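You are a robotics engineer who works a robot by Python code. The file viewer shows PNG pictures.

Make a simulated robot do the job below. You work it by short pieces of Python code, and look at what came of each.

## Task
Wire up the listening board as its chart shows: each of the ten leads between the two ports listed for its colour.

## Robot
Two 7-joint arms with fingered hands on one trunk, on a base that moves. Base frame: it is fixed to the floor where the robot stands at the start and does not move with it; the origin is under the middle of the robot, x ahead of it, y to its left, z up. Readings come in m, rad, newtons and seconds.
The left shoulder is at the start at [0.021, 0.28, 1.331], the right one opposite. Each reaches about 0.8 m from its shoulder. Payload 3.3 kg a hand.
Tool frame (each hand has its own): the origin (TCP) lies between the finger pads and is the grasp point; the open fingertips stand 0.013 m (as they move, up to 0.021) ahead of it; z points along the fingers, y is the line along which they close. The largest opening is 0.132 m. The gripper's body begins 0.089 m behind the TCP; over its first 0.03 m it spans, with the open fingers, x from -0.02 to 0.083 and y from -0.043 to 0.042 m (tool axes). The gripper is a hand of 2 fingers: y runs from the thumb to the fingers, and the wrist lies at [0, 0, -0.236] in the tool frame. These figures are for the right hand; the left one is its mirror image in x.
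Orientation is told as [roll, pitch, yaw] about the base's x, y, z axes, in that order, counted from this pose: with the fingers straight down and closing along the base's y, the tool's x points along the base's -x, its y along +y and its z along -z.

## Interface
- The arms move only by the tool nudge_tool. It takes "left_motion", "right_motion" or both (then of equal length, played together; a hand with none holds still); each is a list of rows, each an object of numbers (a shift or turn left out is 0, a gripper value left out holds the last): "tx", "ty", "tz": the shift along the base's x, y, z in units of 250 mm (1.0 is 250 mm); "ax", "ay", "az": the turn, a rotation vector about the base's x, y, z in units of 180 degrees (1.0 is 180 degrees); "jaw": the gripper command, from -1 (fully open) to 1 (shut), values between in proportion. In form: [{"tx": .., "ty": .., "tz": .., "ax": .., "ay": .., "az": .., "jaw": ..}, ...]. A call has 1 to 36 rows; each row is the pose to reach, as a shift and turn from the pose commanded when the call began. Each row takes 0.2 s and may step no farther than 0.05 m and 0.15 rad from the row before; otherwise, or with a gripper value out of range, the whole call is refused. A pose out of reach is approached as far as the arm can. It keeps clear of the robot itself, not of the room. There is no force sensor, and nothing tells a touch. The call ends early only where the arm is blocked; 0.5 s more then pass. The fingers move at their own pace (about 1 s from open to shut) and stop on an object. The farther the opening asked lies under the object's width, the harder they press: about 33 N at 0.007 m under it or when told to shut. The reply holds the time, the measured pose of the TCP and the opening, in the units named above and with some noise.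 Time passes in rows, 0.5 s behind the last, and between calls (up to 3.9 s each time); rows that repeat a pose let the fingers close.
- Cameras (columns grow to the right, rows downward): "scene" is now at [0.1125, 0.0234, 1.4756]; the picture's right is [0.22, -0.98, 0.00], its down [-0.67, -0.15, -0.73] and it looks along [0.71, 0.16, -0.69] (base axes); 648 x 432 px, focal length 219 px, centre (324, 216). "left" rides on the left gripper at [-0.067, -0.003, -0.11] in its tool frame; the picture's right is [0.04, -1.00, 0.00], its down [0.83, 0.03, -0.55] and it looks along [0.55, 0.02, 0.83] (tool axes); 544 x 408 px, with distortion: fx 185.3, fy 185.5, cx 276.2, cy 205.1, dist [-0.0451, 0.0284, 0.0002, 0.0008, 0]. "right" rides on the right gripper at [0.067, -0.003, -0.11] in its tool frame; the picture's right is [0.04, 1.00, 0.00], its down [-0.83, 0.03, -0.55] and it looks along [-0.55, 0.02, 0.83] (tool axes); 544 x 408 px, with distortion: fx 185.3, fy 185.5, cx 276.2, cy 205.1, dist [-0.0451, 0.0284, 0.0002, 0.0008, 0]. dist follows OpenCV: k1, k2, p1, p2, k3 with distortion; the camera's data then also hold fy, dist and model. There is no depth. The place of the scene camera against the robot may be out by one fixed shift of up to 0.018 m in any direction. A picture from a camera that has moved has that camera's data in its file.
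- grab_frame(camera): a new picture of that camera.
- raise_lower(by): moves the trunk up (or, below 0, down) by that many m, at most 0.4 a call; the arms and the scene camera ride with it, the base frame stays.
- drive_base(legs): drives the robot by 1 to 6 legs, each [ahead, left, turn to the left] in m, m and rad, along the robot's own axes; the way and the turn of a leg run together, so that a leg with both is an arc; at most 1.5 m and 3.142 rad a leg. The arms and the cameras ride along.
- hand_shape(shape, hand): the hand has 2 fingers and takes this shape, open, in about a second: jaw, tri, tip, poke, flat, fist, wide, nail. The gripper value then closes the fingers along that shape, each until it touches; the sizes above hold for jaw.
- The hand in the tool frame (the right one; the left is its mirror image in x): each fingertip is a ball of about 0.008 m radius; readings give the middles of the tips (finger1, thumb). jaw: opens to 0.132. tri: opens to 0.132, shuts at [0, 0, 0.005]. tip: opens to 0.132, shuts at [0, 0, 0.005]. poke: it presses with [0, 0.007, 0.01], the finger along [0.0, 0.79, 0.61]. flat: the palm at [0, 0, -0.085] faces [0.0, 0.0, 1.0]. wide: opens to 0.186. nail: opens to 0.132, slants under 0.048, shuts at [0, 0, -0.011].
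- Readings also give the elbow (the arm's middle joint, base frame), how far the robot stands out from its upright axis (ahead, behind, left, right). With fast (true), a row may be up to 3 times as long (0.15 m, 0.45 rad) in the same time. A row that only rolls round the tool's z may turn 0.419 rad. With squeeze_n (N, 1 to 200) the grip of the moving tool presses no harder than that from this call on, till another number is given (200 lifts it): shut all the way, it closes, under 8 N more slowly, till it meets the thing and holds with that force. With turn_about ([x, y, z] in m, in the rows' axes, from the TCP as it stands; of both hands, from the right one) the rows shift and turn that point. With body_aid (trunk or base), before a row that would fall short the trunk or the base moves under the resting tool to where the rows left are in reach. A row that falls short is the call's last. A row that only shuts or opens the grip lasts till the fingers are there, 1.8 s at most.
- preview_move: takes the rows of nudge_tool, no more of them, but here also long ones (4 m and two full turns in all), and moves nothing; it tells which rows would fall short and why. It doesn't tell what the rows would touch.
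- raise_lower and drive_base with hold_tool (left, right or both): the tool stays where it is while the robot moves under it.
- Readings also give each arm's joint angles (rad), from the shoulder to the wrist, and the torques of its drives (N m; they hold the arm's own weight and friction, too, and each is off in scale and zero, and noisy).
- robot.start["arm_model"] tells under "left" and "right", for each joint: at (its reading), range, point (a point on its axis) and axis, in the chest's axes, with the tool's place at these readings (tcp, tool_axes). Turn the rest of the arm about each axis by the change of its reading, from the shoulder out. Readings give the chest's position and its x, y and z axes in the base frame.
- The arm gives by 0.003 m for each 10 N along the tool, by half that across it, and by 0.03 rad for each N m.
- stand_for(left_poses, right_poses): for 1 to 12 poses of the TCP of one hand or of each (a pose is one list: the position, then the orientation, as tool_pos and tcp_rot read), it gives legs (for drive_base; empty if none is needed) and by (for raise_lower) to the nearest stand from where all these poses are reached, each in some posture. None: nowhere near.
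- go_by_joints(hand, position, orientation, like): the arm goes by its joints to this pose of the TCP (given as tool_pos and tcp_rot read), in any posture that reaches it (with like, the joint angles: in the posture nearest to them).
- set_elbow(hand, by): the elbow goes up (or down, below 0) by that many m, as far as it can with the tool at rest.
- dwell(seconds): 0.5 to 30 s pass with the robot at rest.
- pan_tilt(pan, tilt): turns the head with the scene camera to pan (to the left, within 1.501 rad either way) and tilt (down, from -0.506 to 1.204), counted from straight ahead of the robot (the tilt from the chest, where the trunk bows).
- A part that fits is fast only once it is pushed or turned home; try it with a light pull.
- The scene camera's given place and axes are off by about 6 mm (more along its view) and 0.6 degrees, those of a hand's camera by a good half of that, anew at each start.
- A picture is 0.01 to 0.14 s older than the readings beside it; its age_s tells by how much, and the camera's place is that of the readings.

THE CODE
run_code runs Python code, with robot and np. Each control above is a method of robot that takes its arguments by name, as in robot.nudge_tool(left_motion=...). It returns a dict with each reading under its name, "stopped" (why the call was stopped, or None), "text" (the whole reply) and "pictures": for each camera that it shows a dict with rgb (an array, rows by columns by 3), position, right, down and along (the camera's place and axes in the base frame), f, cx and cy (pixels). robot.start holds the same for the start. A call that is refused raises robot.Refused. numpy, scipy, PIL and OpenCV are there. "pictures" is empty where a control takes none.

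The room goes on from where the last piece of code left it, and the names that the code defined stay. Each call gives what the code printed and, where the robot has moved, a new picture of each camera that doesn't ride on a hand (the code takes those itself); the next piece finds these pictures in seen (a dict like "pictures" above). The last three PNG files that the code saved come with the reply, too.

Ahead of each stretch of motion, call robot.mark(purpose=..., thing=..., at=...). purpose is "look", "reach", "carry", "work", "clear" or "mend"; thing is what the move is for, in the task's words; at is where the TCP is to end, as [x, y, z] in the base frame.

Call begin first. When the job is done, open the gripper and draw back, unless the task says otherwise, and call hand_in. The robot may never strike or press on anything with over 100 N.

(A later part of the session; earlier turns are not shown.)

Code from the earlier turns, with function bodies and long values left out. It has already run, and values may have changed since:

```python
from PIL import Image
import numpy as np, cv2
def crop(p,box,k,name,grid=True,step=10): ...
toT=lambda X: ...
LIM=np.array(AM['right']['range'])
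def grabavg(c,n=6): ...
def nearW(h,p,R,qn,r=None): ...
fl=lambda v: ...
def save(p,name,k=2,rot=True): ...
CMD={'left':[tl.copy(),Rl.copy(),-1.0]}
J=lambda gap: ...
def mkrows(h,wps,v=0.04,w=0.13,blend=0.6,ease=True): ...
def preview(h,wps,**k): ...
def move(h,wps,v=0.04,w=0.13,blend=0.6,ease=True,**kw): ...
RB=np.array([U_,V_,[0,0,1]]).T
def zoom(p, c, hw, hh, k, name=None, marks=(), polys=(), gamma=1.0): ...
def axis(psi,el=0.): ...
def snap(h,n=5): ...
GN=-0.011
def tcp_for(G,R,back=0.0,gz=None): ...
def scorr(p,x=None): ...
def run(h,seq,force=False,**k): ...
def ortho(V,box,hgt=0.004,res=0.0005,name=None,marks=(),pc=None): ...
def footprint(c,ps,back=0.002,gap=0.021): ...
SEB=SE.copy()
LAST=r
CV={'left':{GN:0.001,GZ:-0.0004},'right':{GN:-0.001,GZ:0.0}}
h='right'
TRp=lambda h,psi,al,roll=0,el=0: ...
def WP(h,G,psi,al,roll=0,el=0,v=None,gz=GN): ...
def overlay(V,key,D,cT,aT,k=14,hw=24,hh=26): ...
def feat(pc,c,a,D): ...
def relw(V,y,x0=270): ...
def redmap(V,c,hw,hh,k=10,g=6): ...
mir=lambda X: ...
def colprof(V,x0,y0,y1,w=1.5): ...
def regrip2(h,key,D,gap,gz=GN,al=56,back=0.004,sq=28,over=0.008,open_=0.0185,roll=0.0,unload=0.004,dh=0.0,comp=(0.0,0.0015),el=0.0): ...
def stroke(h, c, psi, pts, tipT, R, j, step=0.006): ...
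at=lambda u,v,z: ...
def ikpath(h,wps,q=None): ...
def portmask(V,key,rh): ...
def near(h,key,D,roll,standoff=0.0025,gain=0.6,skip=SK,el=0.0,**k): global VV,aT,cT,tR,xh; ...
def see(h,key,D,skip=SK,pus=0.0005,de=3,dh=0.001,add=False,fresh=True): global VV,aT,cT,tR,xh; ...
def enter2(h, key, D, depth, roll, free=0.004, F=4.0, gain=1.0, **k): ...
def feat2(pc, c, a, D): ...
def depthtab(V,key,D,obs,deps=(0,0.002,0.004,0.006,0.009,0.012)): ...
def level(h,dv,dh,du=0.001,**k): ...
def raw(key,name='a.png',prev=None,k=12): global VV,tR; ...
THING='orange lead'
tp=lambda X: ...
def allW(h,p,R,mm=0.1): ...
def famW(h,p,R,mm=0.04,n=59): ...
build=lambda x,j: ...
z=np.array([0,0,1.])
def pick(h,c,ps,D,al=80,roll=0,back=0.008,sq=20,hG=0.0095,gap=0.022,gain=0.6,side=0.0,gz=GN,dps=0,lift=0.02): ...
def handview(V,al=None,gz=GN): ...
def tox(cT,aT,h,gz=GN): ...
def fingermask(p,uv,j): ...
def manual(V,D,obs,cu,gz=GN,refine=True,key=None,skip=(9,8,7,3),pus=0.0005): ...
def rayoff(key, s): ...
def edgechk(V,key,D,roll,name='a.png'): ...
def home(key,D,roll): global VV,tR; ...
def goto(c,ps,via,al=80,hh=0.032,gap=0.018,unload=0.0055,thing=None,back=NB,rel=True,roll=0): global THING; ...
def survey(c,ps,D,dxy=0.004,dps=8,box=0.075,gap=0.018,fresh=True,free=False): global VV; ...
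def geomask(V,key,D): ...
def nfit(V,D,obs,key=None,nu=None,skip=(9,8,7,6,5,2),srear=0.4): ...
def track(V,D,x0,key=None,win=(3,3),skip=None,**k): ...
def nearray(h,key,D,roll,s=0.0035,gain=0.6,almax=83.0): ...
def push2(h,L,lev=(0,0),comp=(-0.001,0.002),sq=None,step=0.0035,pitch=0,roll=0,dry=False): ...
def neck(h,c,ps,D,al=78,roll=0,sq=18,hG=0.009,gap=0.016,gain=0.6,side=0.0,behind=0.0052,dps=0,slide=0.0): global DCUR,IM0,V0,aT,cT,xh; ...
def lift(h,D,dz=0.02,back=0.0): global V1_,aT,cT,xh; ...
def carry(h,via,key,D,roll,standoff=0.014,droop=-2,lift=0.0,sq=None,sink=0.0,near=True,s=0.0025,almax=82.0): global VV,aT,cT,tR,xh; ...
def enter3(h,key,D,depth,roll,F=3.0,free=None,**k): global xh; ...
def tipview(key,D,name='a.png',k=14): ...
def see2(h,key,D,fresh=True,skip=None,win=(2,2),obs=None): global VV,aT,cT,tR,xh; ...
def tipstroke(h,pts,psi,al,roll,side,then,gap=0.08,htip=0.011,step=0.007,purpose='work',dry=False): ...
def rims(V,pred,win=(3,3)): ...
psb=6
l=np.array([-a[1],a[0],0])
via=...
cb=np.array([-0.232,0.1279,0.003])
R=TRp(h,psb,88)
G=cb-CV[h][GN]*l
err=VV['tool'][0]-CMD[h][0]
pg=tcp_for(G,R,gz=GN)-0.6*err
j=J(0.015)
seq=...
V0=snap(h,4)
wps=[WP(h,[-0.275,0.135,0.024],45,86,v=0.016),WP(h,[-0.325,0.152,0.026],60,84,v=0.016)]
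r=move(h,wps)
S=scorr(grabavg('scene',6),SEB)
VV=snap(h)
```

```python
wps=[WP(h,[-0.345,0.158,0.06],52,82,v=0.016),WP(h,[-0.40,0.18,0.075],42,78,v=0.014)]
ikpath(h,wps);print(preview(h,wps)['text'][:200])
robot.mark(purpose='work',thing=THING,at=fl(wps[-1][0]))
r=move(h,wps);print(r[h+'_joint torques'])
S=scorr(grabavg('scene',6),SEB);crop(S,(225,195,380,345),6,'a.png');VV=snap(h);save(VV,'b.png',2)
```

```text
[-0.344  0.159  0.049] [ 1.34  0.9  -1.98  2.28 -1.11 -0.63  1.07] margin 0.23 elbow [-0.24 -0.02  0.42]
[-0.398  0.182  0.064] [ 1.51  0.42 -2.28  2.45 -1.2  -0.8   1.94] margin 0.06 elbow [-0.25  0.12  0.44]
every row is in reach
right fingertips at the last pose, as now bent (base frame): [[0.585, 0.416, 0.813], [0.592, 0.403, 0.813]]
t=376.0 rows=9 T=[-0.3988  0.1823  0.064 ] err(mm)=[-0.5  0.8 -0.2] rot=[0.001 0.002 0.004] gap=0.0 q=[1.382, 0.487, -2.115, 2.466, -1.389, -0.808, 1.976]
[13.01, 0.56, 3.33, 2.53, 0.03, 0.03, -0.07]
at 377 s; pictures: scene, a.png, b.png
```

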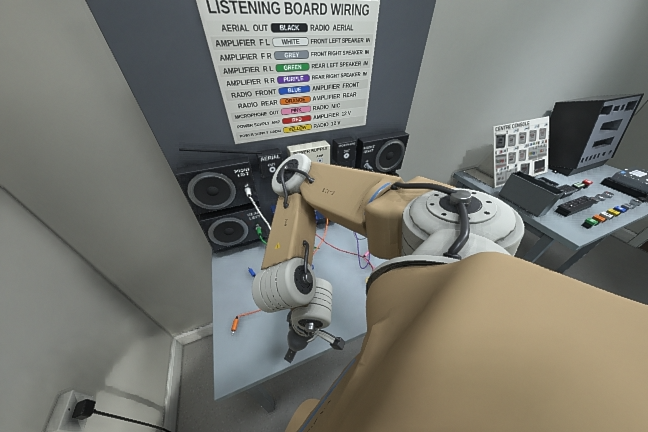

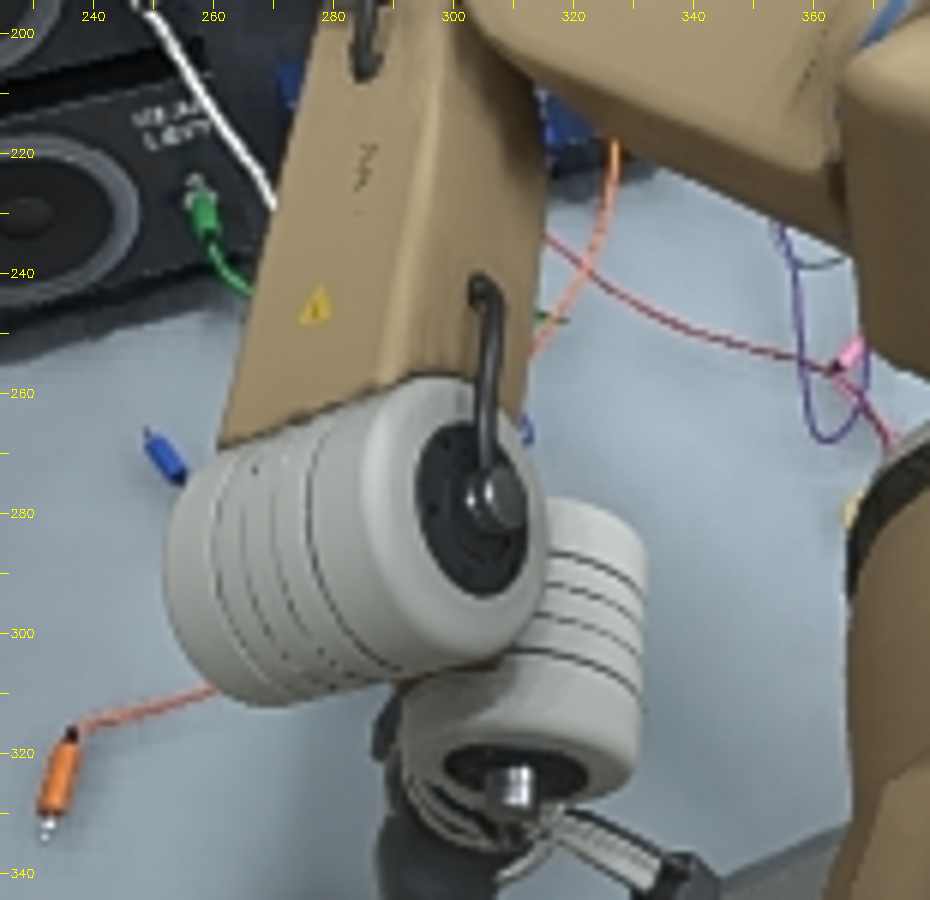

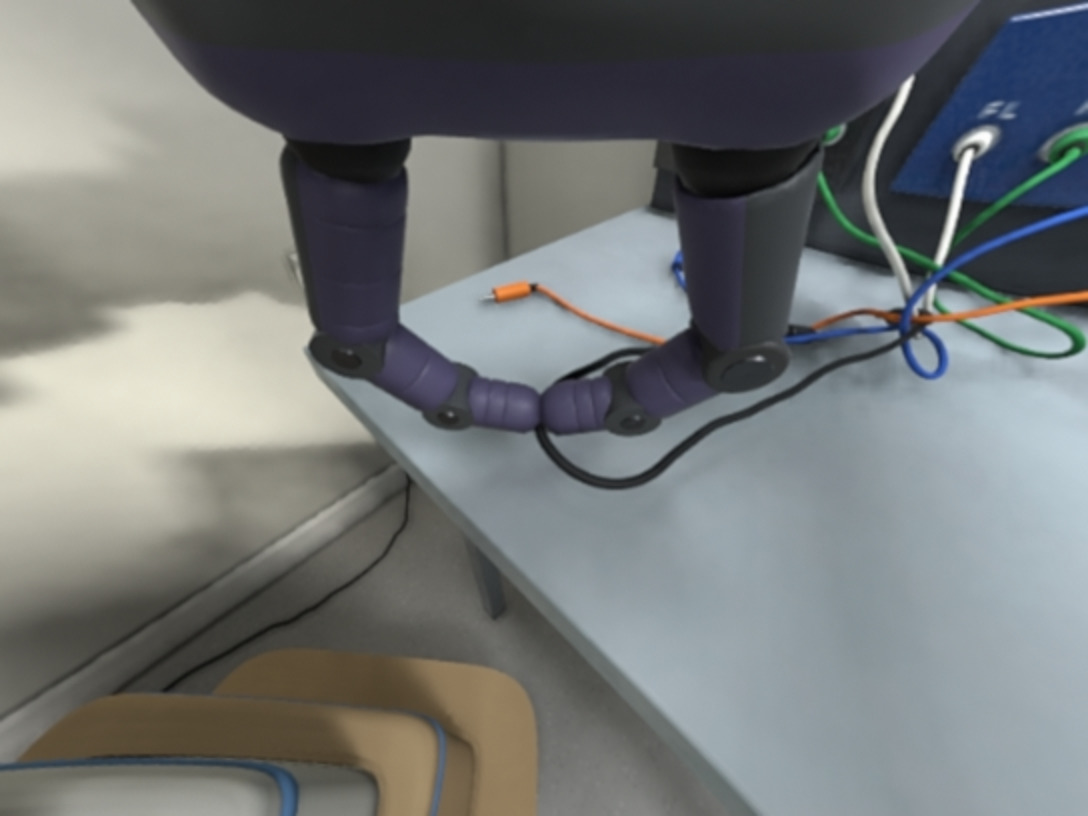

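```python
VV=snap(h,10);zoom(VV,(445,160),70,45,8,name='a.png',gamma=0.7)
ortho(VV,(-0.34,0.0,0.0,0.36),hgt=0.006,res=0.0004,name='b.png')
L_=grabavg('left',4);Image.fromarray(np.clip(L_['rgb'],0,255).astype(np.uint8)).save('c.png');print(toT(L_['position']))
```

```text
[-0.6681  0.4697  0.2289]
at 378 s; pictures: a.png, b.png, c.png
```

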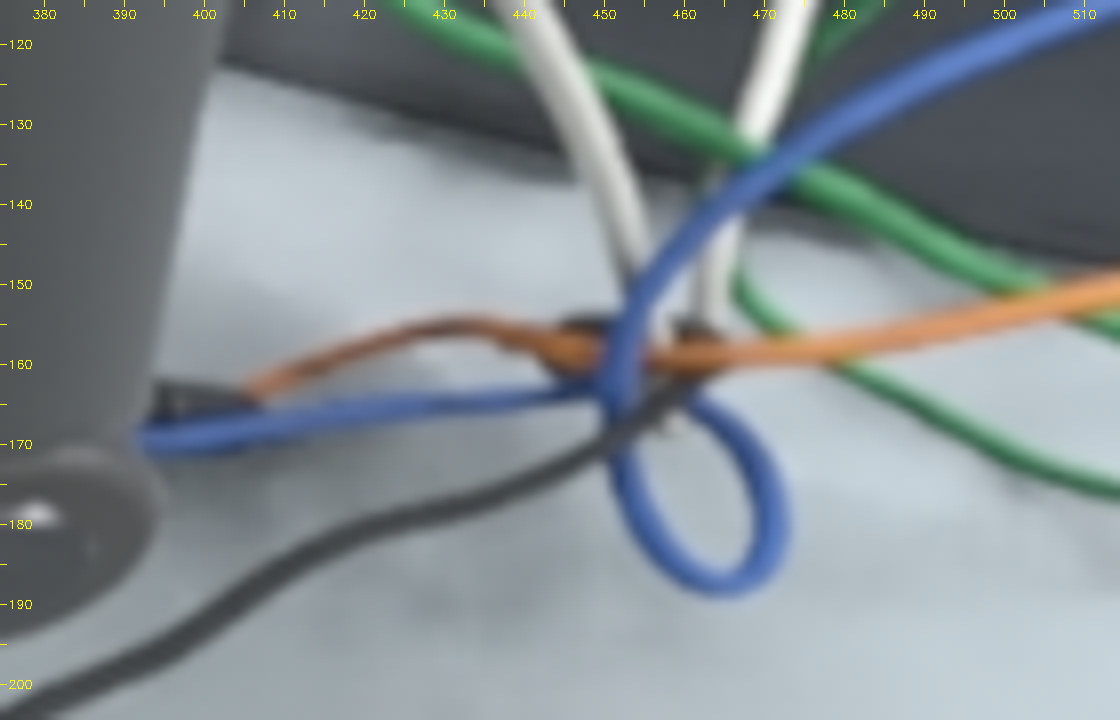

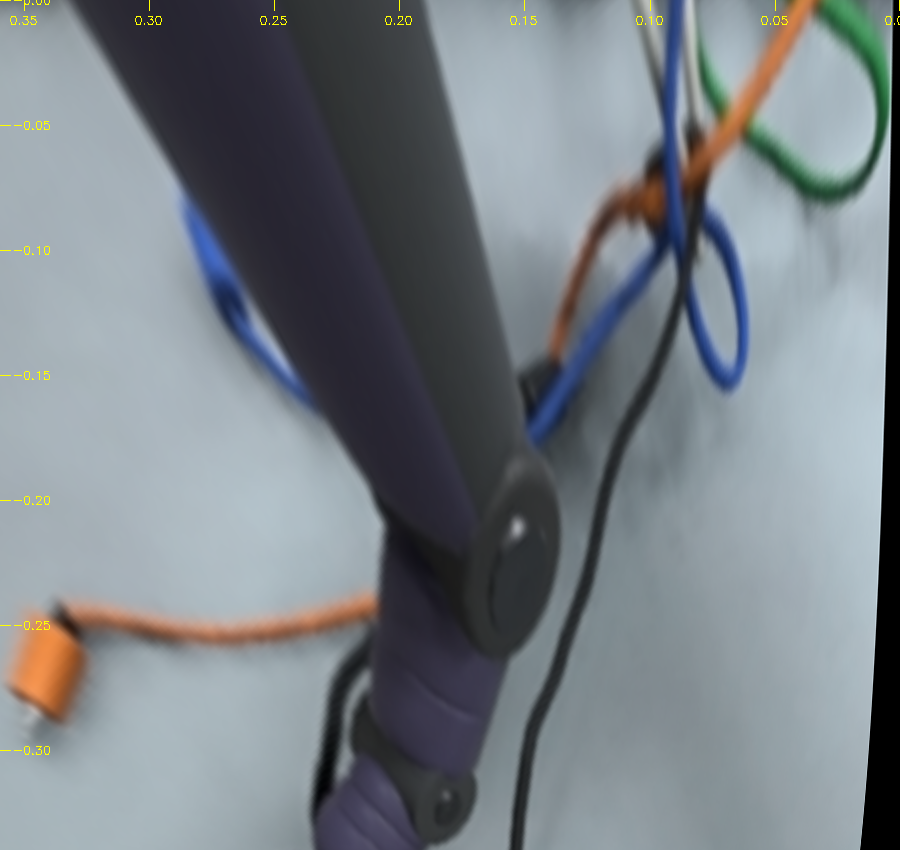

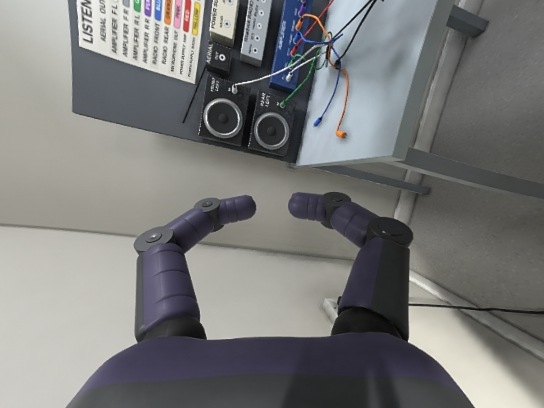

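```python
L_=grabavg('left',16)
im=np.clip(L_['rgb'],0,255)[0:150,280:400];im=(255*(im/255)**0.75).astype(np.uint8)
Image.fromarray(im).rotate(-90,expand=True).resize((150*8,120*8),Image.BICUBIC).save('a.png')
print(r[h+'_joint torques'])
```

```text
[13.01, 0.56, 3.33, 2.53, 0.03, 0.03, -0.07]
at 378 s; pictures: a.png
```

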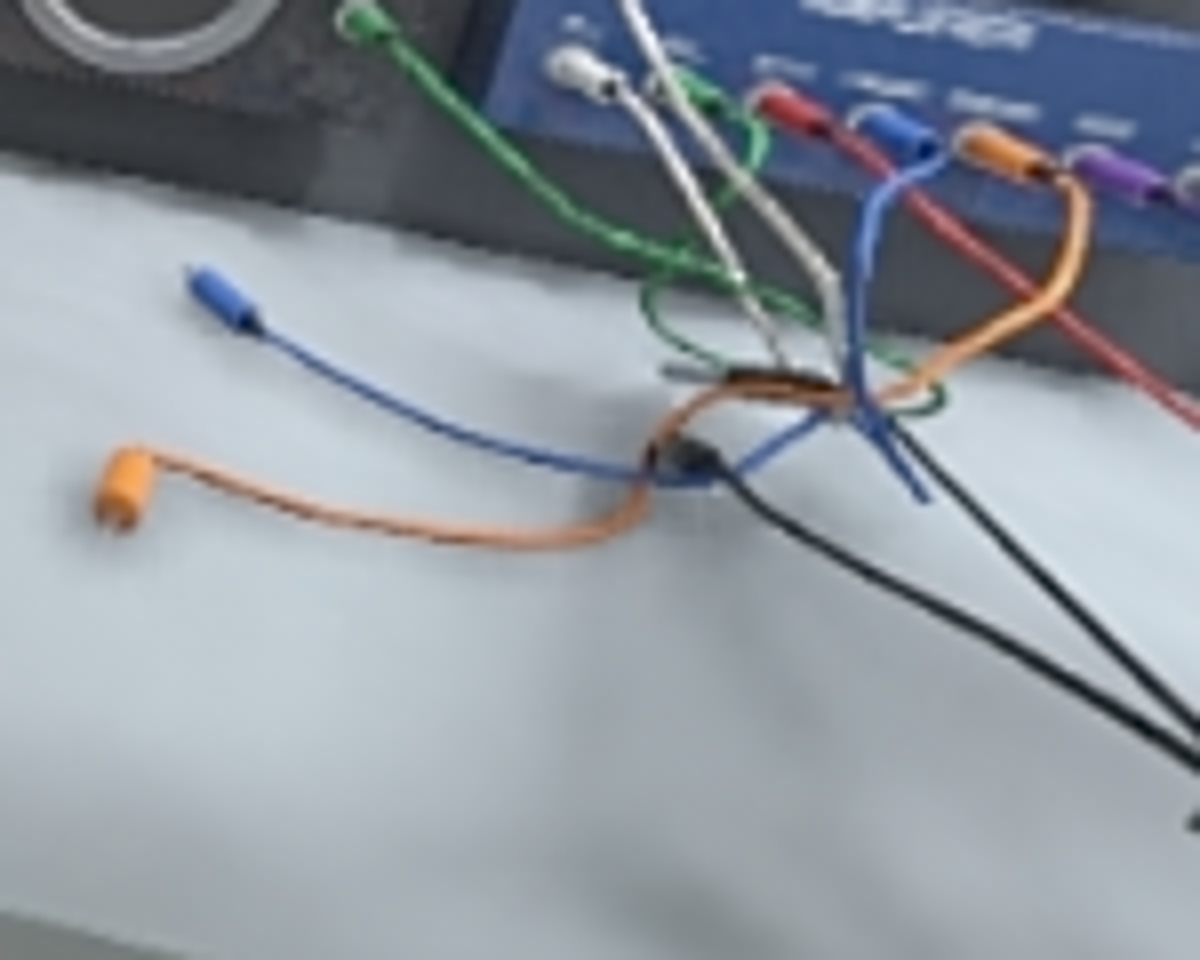

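```python
def leftview(name='a.png',box=(280,0,420,150),k=7,g=0.75):
    global L_
    L_=grabavg('left',12);im=np.clip(L_['rgb'],0,255)[box[1]:box[3],box[0]:box[2]];im=(255*(im/255)**g).astype(np.uint8)
    Image.fromarray(im).rotate(-90,expand=True).resize(((box[3]-box[1])*k,(box[2]-box[0])*k),Image.BICUBIC).save(name)
wps=[WP(h,[-0.375,0.13,0.12],44,80,v=0.022),WP(h,[-0.355,0.06,0.165],45,82,v=0.022)]
ikpath(h,wps);pv=preview(h,wps)['text'];print(pv[:200]);assert 'every row' in pv
robot.mark(purpose='work',thing=THING,at=fl(wps[-1][0]))
r=move(h,wps);print(r[h+'_joint torques'])
leftview();VV=snap(h);save(VV,'b.png',2)
```

```text
unreachable [-0.374  0.131  0.109]
unreachable [-0.354  0.061  0.154]
right hand would fall short: row 2, 3, 4, 5, 6, 7, 8, 9 (row 2: joint 4 at its end (1 is at the shoulder); short by 0.007 m and 0.0 rad; the last pose is in reach with the trunk moved by 0.1 m; with b
Traceback (most recent call last):
  File "code215", line 7, in <module>
    ikpath(h,wps);pv=preview(h,wps)['text'];print(pv[:200]);assert 'every row' in pv
                                                                   ^^^^^^^^^^^^^^^^^
AssertionError
at 378 s; pictures: scene
```

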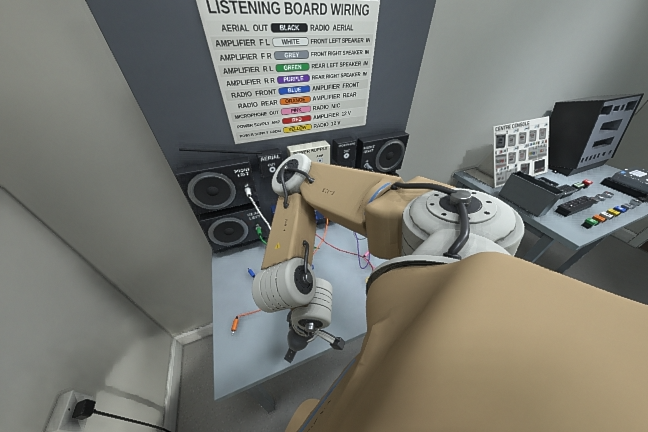

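```python
q=np.array(LAST[h+'_joint angles'])
for G in[(-0.375,0.13,0.12),(-0.355,0.06,0.165),(-0.42,0.12,0.15),(-0.46,0.1,0.12)]:
    for ps_,al,ro in[(45,95,12),(45,105,15),(45,110,25),(25,110,10),(25,120,10),(60,100,25)]:
        w=WP(h,G,ps_,al,ro);o=nearW(h,w[0],w[1],q);print(G,ps_,al,ro,None if o is None else (o[0].round(2),round(o[1],2),o[2].round(2)))
print(LIM)
```

```text
(-0.375, 0.13, 0.12) 45 95 12 (array([ 1.67,  1.11, -2.11,  2.38, -1.06, -0.14,  1.09]), np.float64(0.13), array([-0.25, -0.07,  0.48]))
(-0.375, 0.13, 0.12) 45 105 15 (array([ 1.68,  1.03, -2.12,  2.2 , -1.07,  0.12,  0.99]), np.float64(0.31), array([-0.24, -0.05,  0.48]))
(-0.375, 0.13, 0.12) 45 110 25 (array([ 1.61,  1.08, -2.09,  2.03, -1.05,  0.34,  0.75]), np.float64(0.42), array([-0.25, -0.06,  0.47]))
(-0.375, 0.13, 0.12) 25 110 10 (array([ 1.66,  1.05, -2.11,  2.19, -1.07,  0.14,  1.31]), np.float64(0.33), array([-0.24, -0.05,  0.48]))
(-0.375, 0.13, 0.12) 25 120 10 (array([ 1.65,  0.95, -2.14,  1.99, -1.09,  0.37,  1.21]), np.float64(0.38), array([-0.24, -0.03,  0.48]))
(-0.375, 0.13, 0.12) 60 100 25 (array([ 1.62,  1.11, -2.07,  2.13, -1.05,  0.22,  0.58]), np.float64(0.38), array([-0.25, -0.07,  0.47]))
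(-0.355, 0.06, 0.165) 45 95 12 (array([ 1.9 ,  1.48, -2.07,  2.48, -1.32,  0.06,  0.88]), np.float64(0.03), array([-0.3 , -0.16,  0.49]))
(-0.355, 0.06, 0.165) 45 105 15 (array([ 1.91,  1.34, -2.15,  2.3 , -1.31,  0.25,  0.8 ]), np.float64(0.16), array([-0.28, -0.13,  0.5 ]))
(-0.355, 0.06, 0.165) 45 110 25 (array([ 1.86,  1.34, -2.16,  2.1 , -1.29,  0.44,  0.56]), np.float64(0.18), array([-0.28, -0.13,  0.49]))
(-0.355, 0.06, 0.165) 25 110 10 (array([ 1.93,  1.35, -2.17,  2.28, -1.3 ,  0.27,  1.13]), np.float64(0.17), array([-0.28, -0.13,  0.5 ]))
(-0.355, 0.06, 0.165) 25 120 10 (array([ 1.88,  1.21, -2.21,  2.09, -1.3 ,  0.44,  1.03]), np.float64(0.17), array([-0.26, -0.1 ,  0.5 ]))
(-0.355, 0.06, 0.165) 60 100 25 (array([ 1.89,  1.39, -2.15,  2.2 , -1.29,  0.34,  0.39]), np.float64(0.18), array([-0.28, -0.14,  0.49]))
(-0.42, 0.12, 0.15) 45 95 12 None
(-0.42, 0.12, 0.15) 45 105 15 (array([ 1.76,  1.05, -2.12,  2.45, -1.08,  0.08,  1.21]), np.float64(0.06), array([-0.24, -0.05,  0.5 ]))
(-0.42, 0.12, 0.15) 45 110 25 (array([ 1.66,  1.15, -2.05,  2.3 , -1.07,  0.28,  0.94]), np.float64(0.22), array([-0.25, -0.08,  0.48]))
(-0.42, 0.12, 0.15) 25 110 10 (array([ 1.75,  1.07, -2.11,  2.44, -1.08,  0.1 ,  1.53]), np.float64(0.07), array([-0.24, -0.06,  0.49]))
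(-0.42, 0.12, 0.15) 25 120 10 (array([ 1.72,  1.01, -2.13,  2.26, -1.08,  0.32,  1.41]), np.float64(0.26), array([-0.24, -0.04,  0.49]))
(-0.42, 0.12, 0.15) 60 100 25 (array([ 1.69,  1.17, -2.06,  2.39, -1.07,  0.17,  0.78]), np.float64(0.13), array([-0.25, -0.08,  0.48]))
(-0.46, 0.1, 0.12) 45 95 12 None
(-0.46, 0.1, 0.12) 45 105 15 None
(-0.46, 0.1, 0.12) 45 110 25 (array([ 1.45,  1.18, -2.01,  2.38, -1.02,  0.08,  0.94]), np.float64(0.13), array([-0.26, -0.09,  0.45]))
(-0.46, 0.1, 0.12) 25 110 10 (array([-1.15,  2.46,  0.26,  2.51, -0.4 , -0.16,  1.51]), np.float64(0.0), array([-0.24,  0.03,  0.55]))
(-0.46, 0.1, 0.12) 25 120 10 (array([ 1.52,  1.03, -2.08,  2.35, -1.05,  0.12,  1.44]), np.float64(0.16), array([-0.24, -0.05,  0.46]))
(-0.46, 0.1, 0.12) 60 100 25 (array([ 1.47,  1.18, -2.03,  2.47, -1.02, -0.04,  0.78]), np.float64(0.05), array([-0.26, -0.09,  0.46]))
[[-1.1519  2.9671]
 [-0.4014  2.5656]
 [-2.5656  2.5656]
 [ 0.0349  2.5133]
 [-1.4661  1.4661]
 [-2.0071  2.0071]
 [-3.002   3.002 ]]
at 378 s; pictures: none, as the robot has not moved
```

```python
wps=[WP(h,[-0.405,0.15,0.115],44,100,15,v=0.02),WP(h,[-0.42,0.085,0.155],40,113,24,v=0.018)]
ikpath(h,wps);pv=preview(h,wps)['text'];print(pv[:200]);assert 'every row' in pv
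robot.mark(purpose='work',thing=THING,at=fl(wps[-1][0]))
r=move(h,wps);print(r[h+'_joint torques'])
leftview();VV=snap(h);save(VV,'b.png',2)
```

```text
[-0.408  0.151  0.105] [ 1.56  1.   -2.02  2.34 -1.05 -0.07  1.16] margin 0.17 elbow [-0.24 -0.04  0.47]
[-0.426  0.085  0.146] [ 1.73  1.28 -2.13  2.33 -1.12  0.31  0.91] margin 0.19 elbow [-0.27 -0.11  0.48]
every row is in reach
right fingertips at the last pose, as now bent (base frame): [[0.541, 0.329, 0.895], [0.547, 0.317, 0.89]]
t=380.8 rows=10 T=[-0.4249  0.0868  0.1458] err(mm)=[1.1 1.4 0.1] rot=[ 0.001  0.003 -0.003] gap=0.0 q=[1.599, 1.299, -1.957, 2.334, -1.176, 0.304, 0.923]
[7.64, 0.16, 3.51, 1.59, 0.1, 0.89, -0.07]
at 382 s; pictures: scene, a.png, b.png
```

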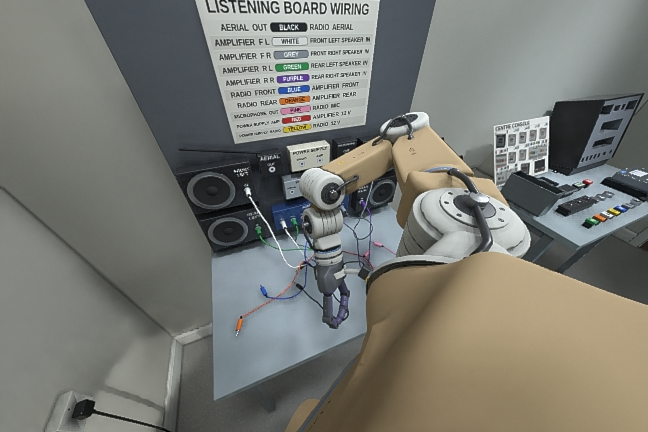

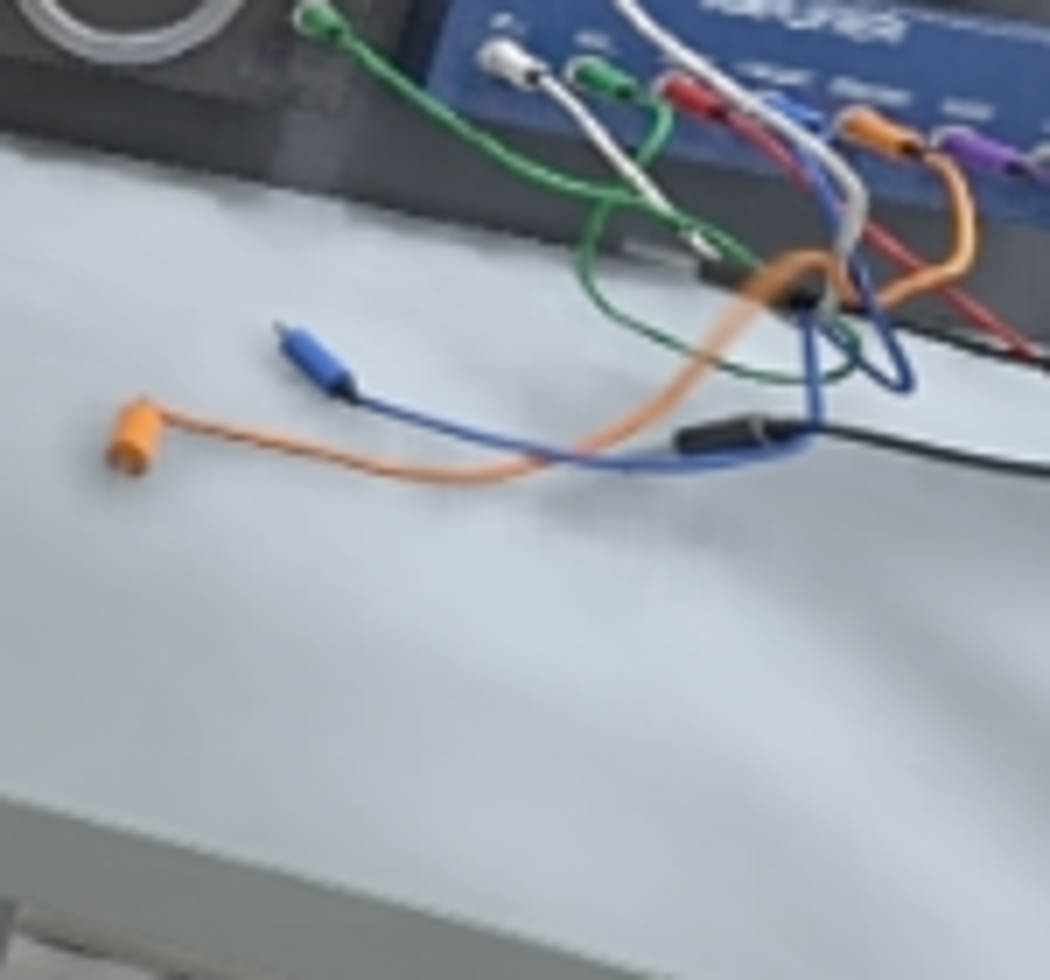

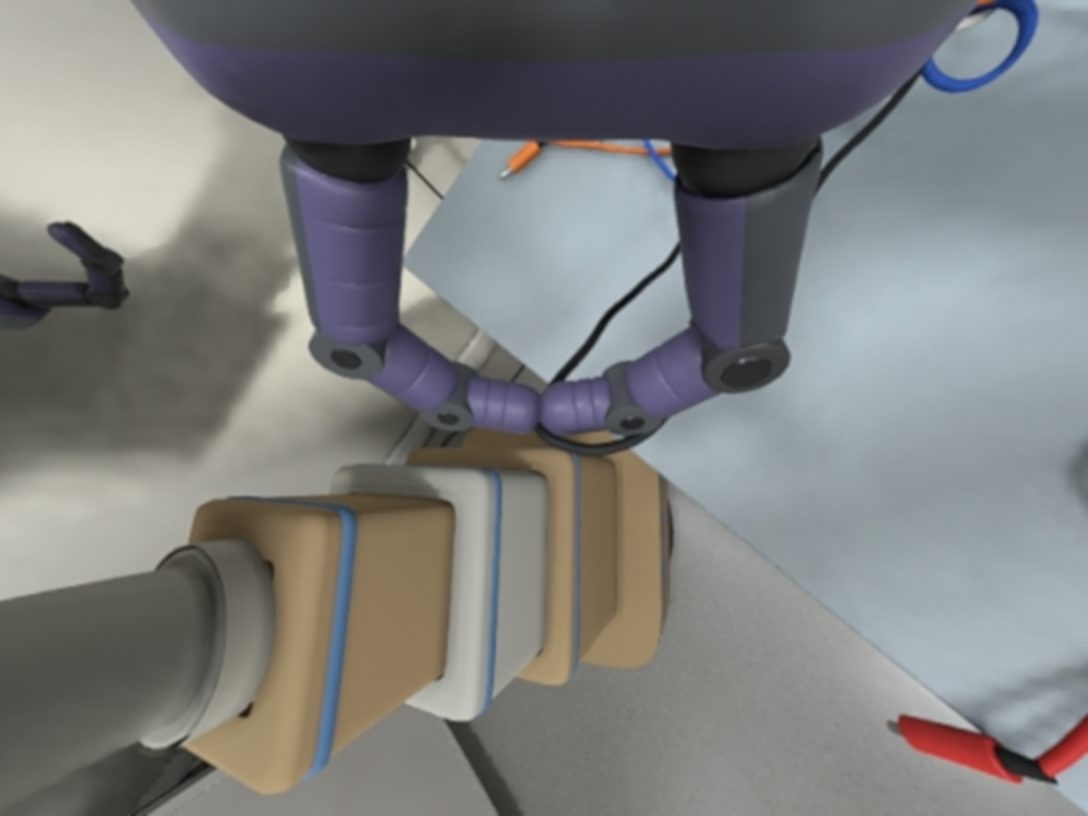

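```python
leftview('a.png',box=(310,0,400,100),k=11,g=0.6)
S=scorr(grabavg('scene',10),SEB);crop(S,(225,215,360,345),8,'b.png')
leftview('c.png',box=(290,0,480,150),k=5,g=0.7)
```

```text
at 385 s; pictures: a.png, b.png, c.png
```

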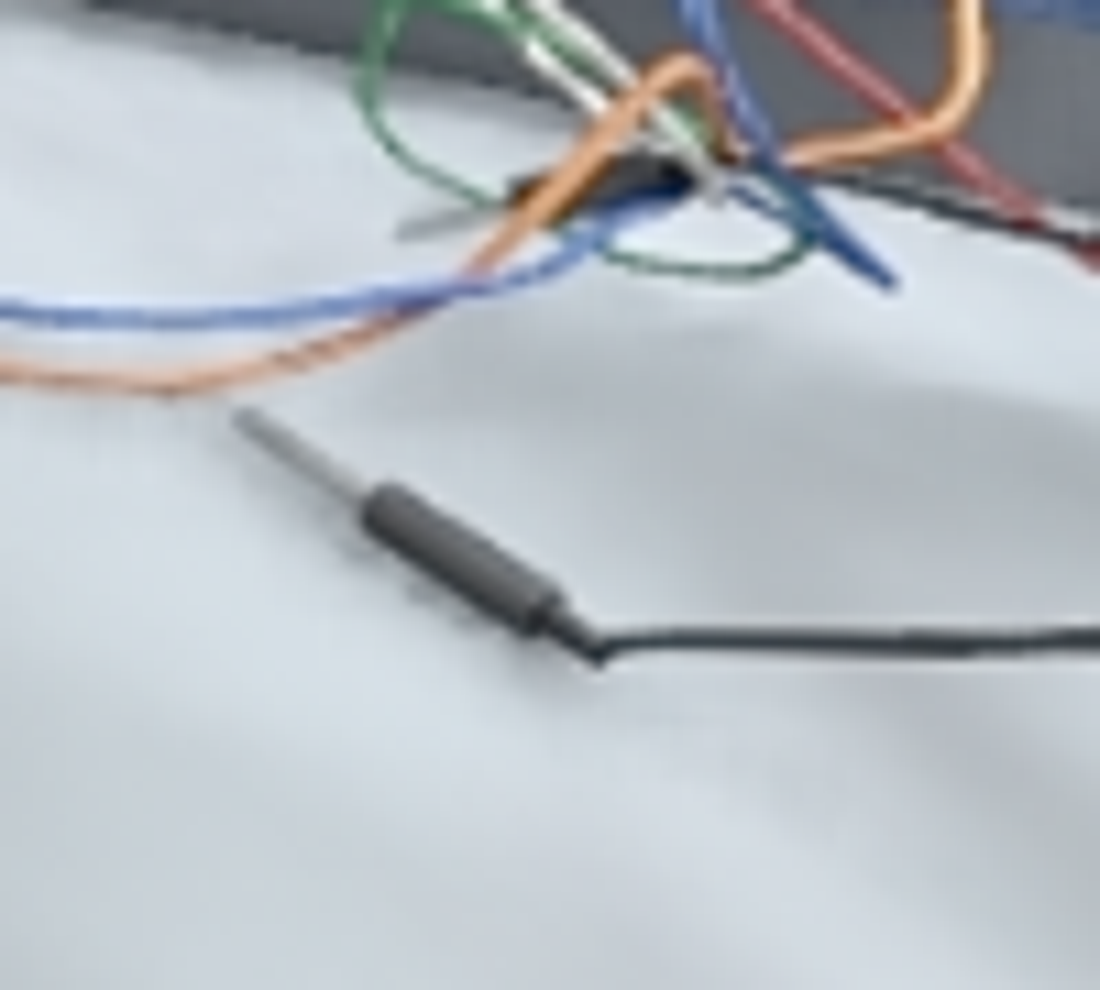

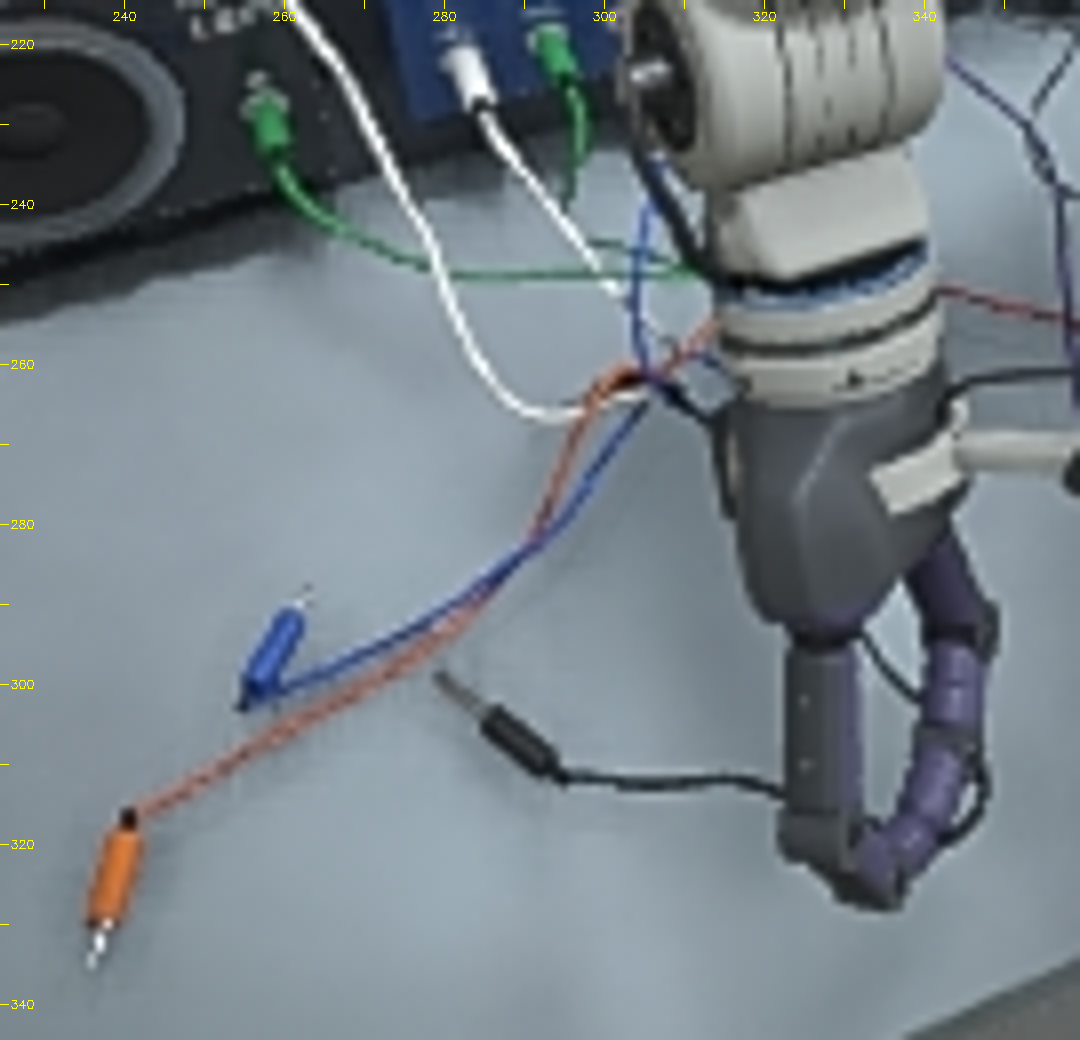

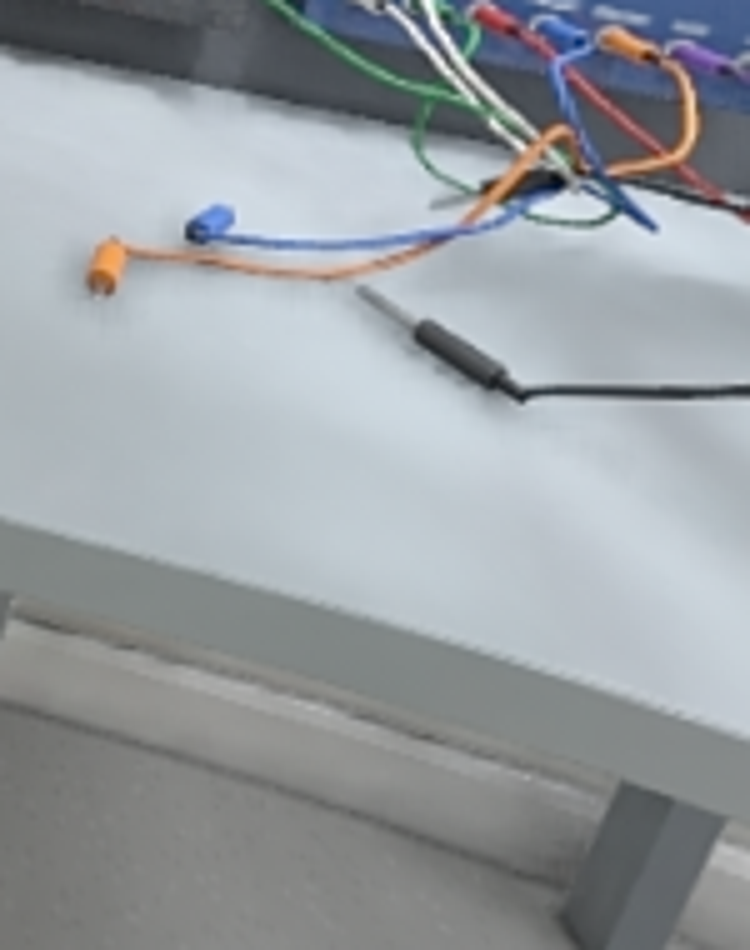

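```python
wps=[WP(h,[-0.40,0.055,0.07],44,98,10,v=0.025),WP(h,[-0.387,0.04,0.014],45,87,0,v=0.018)]
hov=WP(h,[-0.205,0.069,0.04],12,88)
nxt=[WP(h,[-0.38,0.042,0.045],43,87,v=0.018),(hov[0],hov[1],J(0.016),0.03)]
ikpath(h,wps+nxt);pv=preview(h,wps+nxt)['text'];print(pv[:200]);assert 'every row' in pv
robot.mark(purpose='carry',thing=THING,at=fl(wps[-1][0]))
seq=mkrows(h,wps);seq+=[(seq[-1][0],seq[-1][1],J(0.018))];r=run(h,seq)
robot.mark(purpose='reach',thing=THING,at=fl(hov[0]));r=move(h,nxt)
VV=snap(h);ortho(VV,(-0.30,-0.04,-0.04,0.2),hgt=0.003,res=0.0003,name='b.png');save(VV,'c.png',2);leftview('a.png',box=(290,0,430,130),k=7,g=0.7)
```

```text
[-0.402  0.055  0.059] [ 1.38  1.28 -2.09  2.37 -1.01 -0.33  0.87] margin 0.14 elbow [-0.27 -0.12  0.45]
[-0.387  0.04   0.003] [ 1.09  1.22 -2.13  2.31 -0.71 -0.81  0.68] margin 0.2 elbow [-0.28 -0.12  0.41]
[-0.38   0.042  0.034] [ 1.21  1.26 -2.12  2.41 -0.9  -0.76  0.87] margin 0.1 elbow [-0.27 -0.12  0.43]
[-0.205  0.069  0.029] [ 1.37  1.19 -1.95  1.78 -0.99 -0.23  1.04] margin 0.48 elbow [-0.26 -0.1   0.44]
every row is in reach
right fingertips at the last pose, as now bent (base frame): [[0.748, 0.259, 0.778], [0.747, 0.245, 0.778]]
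t=388.0 rows=10 T=[-0.3862  0.0414  0.0035] err(mm)=[0.4 1.  0.5] rot=[0.002 0.001 0.003] gap=0.0183 q=[1.077, 1.22, -2.149, 2.297, -0.672, -0.805, 0.648]
t=390.4 rows=10 T=[-0.2045  0.0698  0.0275] err(mm)=[ 0.1  0.7 -1.5] rot=[-0.001  0.007 -0.004] gap=0.0173 q=[1.337, 1.178, -1.946, 1.761, -0.97, -0.229, 1.033]
at 390 s; pictures: scene, b.png, c.png, a.png
```

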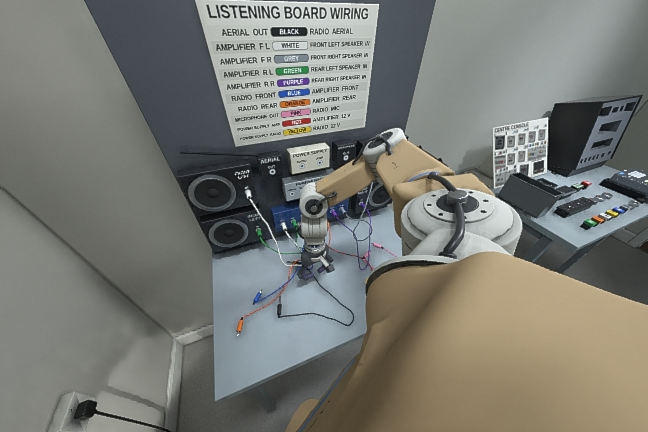

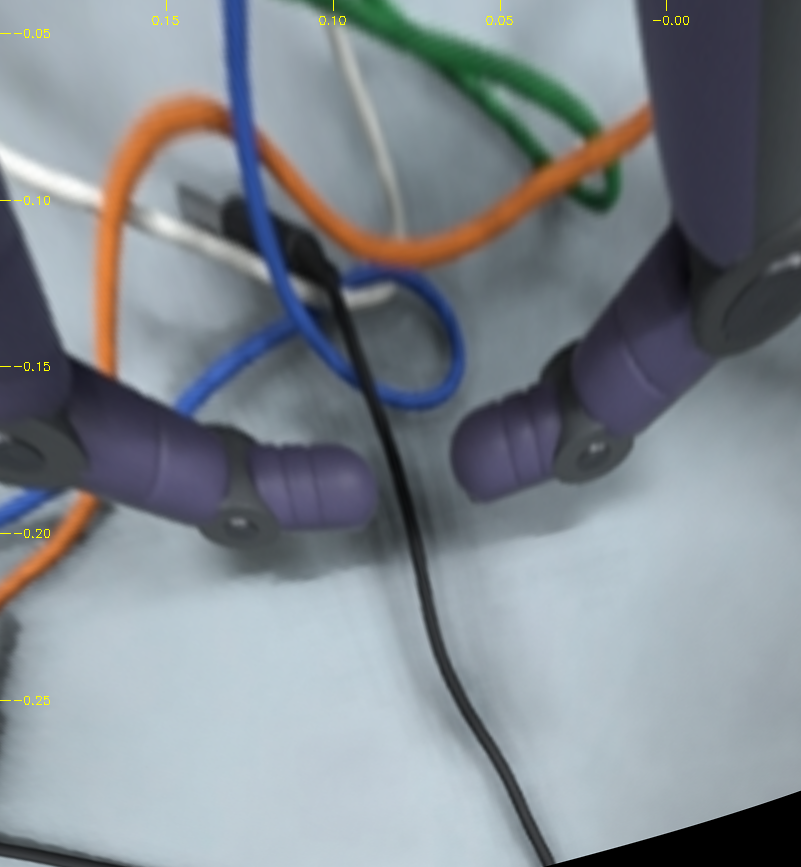

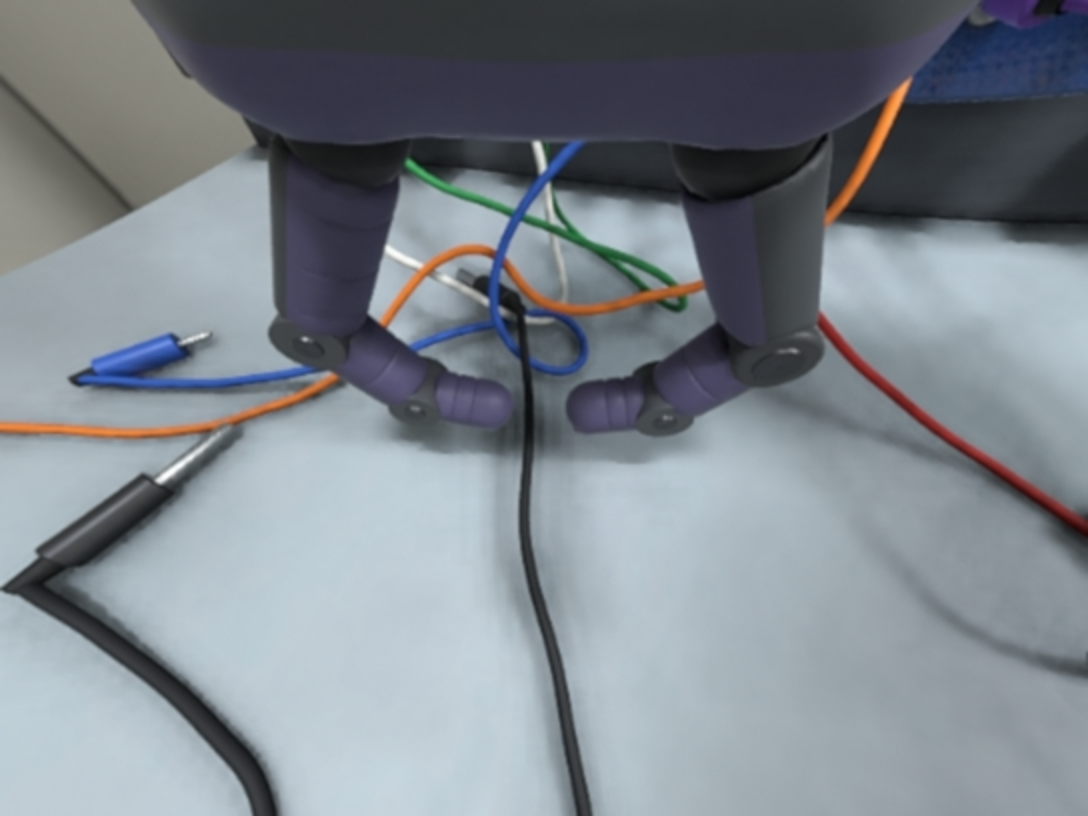

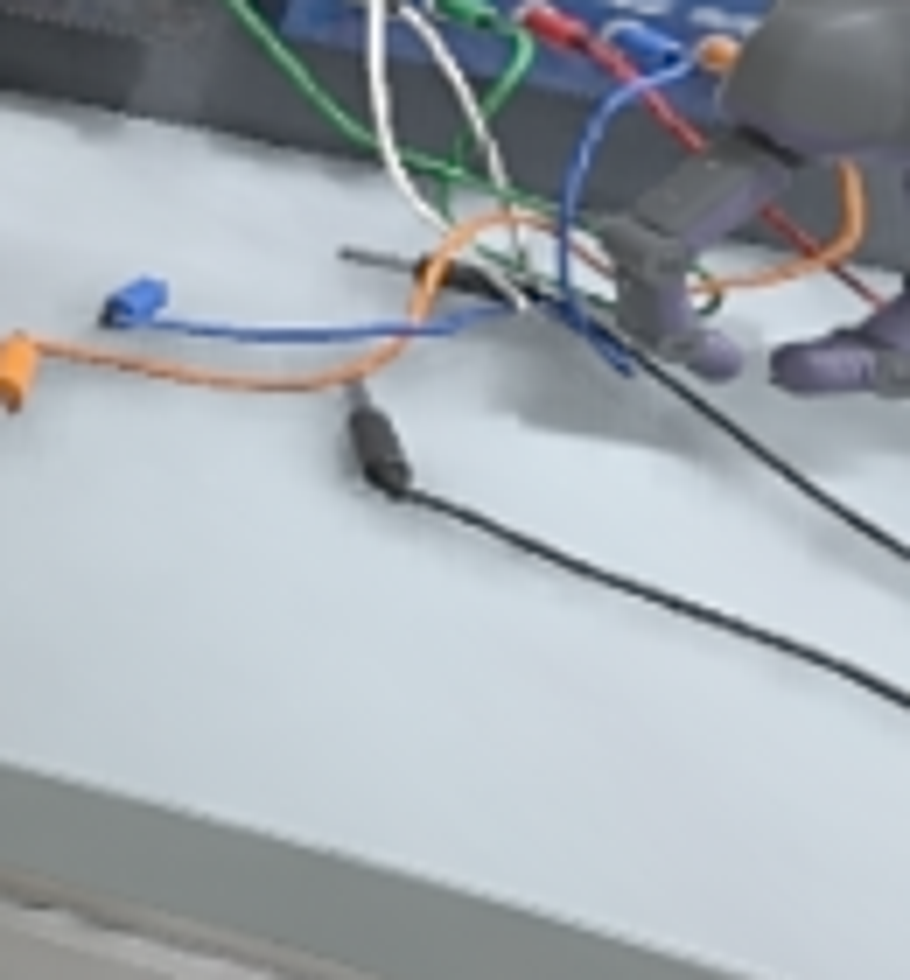

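```python
psb=13;a=RB.T@axis(np.radians(psb));l=np.array([-a[1],a[0],0])
cb=np.array([-0.198,0.0755,0.003]);R=TRp(h,psb,88);G=cb-CV[h][GN]*l;G[2]=0.0095
pg=tcp_for(G,R,gz=GN);j=J(0.016)
seq=mkrows(h,[(pg+0.016*z,R,j,0.012)],ease=False)+[(pg+0.006*z,R,j),(pg,R,j),(pg,R,1.0),(pg,R,1.0)]
robot.mark(purpose='reach',thing=THING,at=fl(pg));r=run(h,seq,squeeze_n=20)
wps=[WP(h,[-0.205,0.066,0.04],22,88,v=0.014),WP(h,[-0.255,0.015,0.06],45,88,v=0.016)]
robot.mark(purpose='work',thing=THING,at=fl(wps[-1][0]));r=move(h,wps);print(r[h+'_joint torques'])
VV=snap(h);save(VV,'b.png',2);leftview('a.png',box=(290,0,430,130),k=7,g=0.7)
```

```text
t=392.5 rows=6 T=[-0.1981  0.077  -0.002 ] err(mm)=[-0.3  0.4 -0.5] rot=[ 0.003  0.002 -0.   ] gap=0.0 q=[1.257, 1.107, -1.955, 1.641, -0.873, -0.218, 0.967]
t=394.8 rows=9 T=[-0.2544  0.0153  0.0491] err(mm)=[0.3 0.  0.1] rot=[-0.     0.001 -0.003] gap=0.0 q=[1.339, 1.442, -1.967, 2.033, -0.958, -0.316, 0.417]
[6.66, 4.71, 3.85, 1.62, 0.02, 0.24, -0.12]
at 396 s; pictures: scene, b.png, a.png
```

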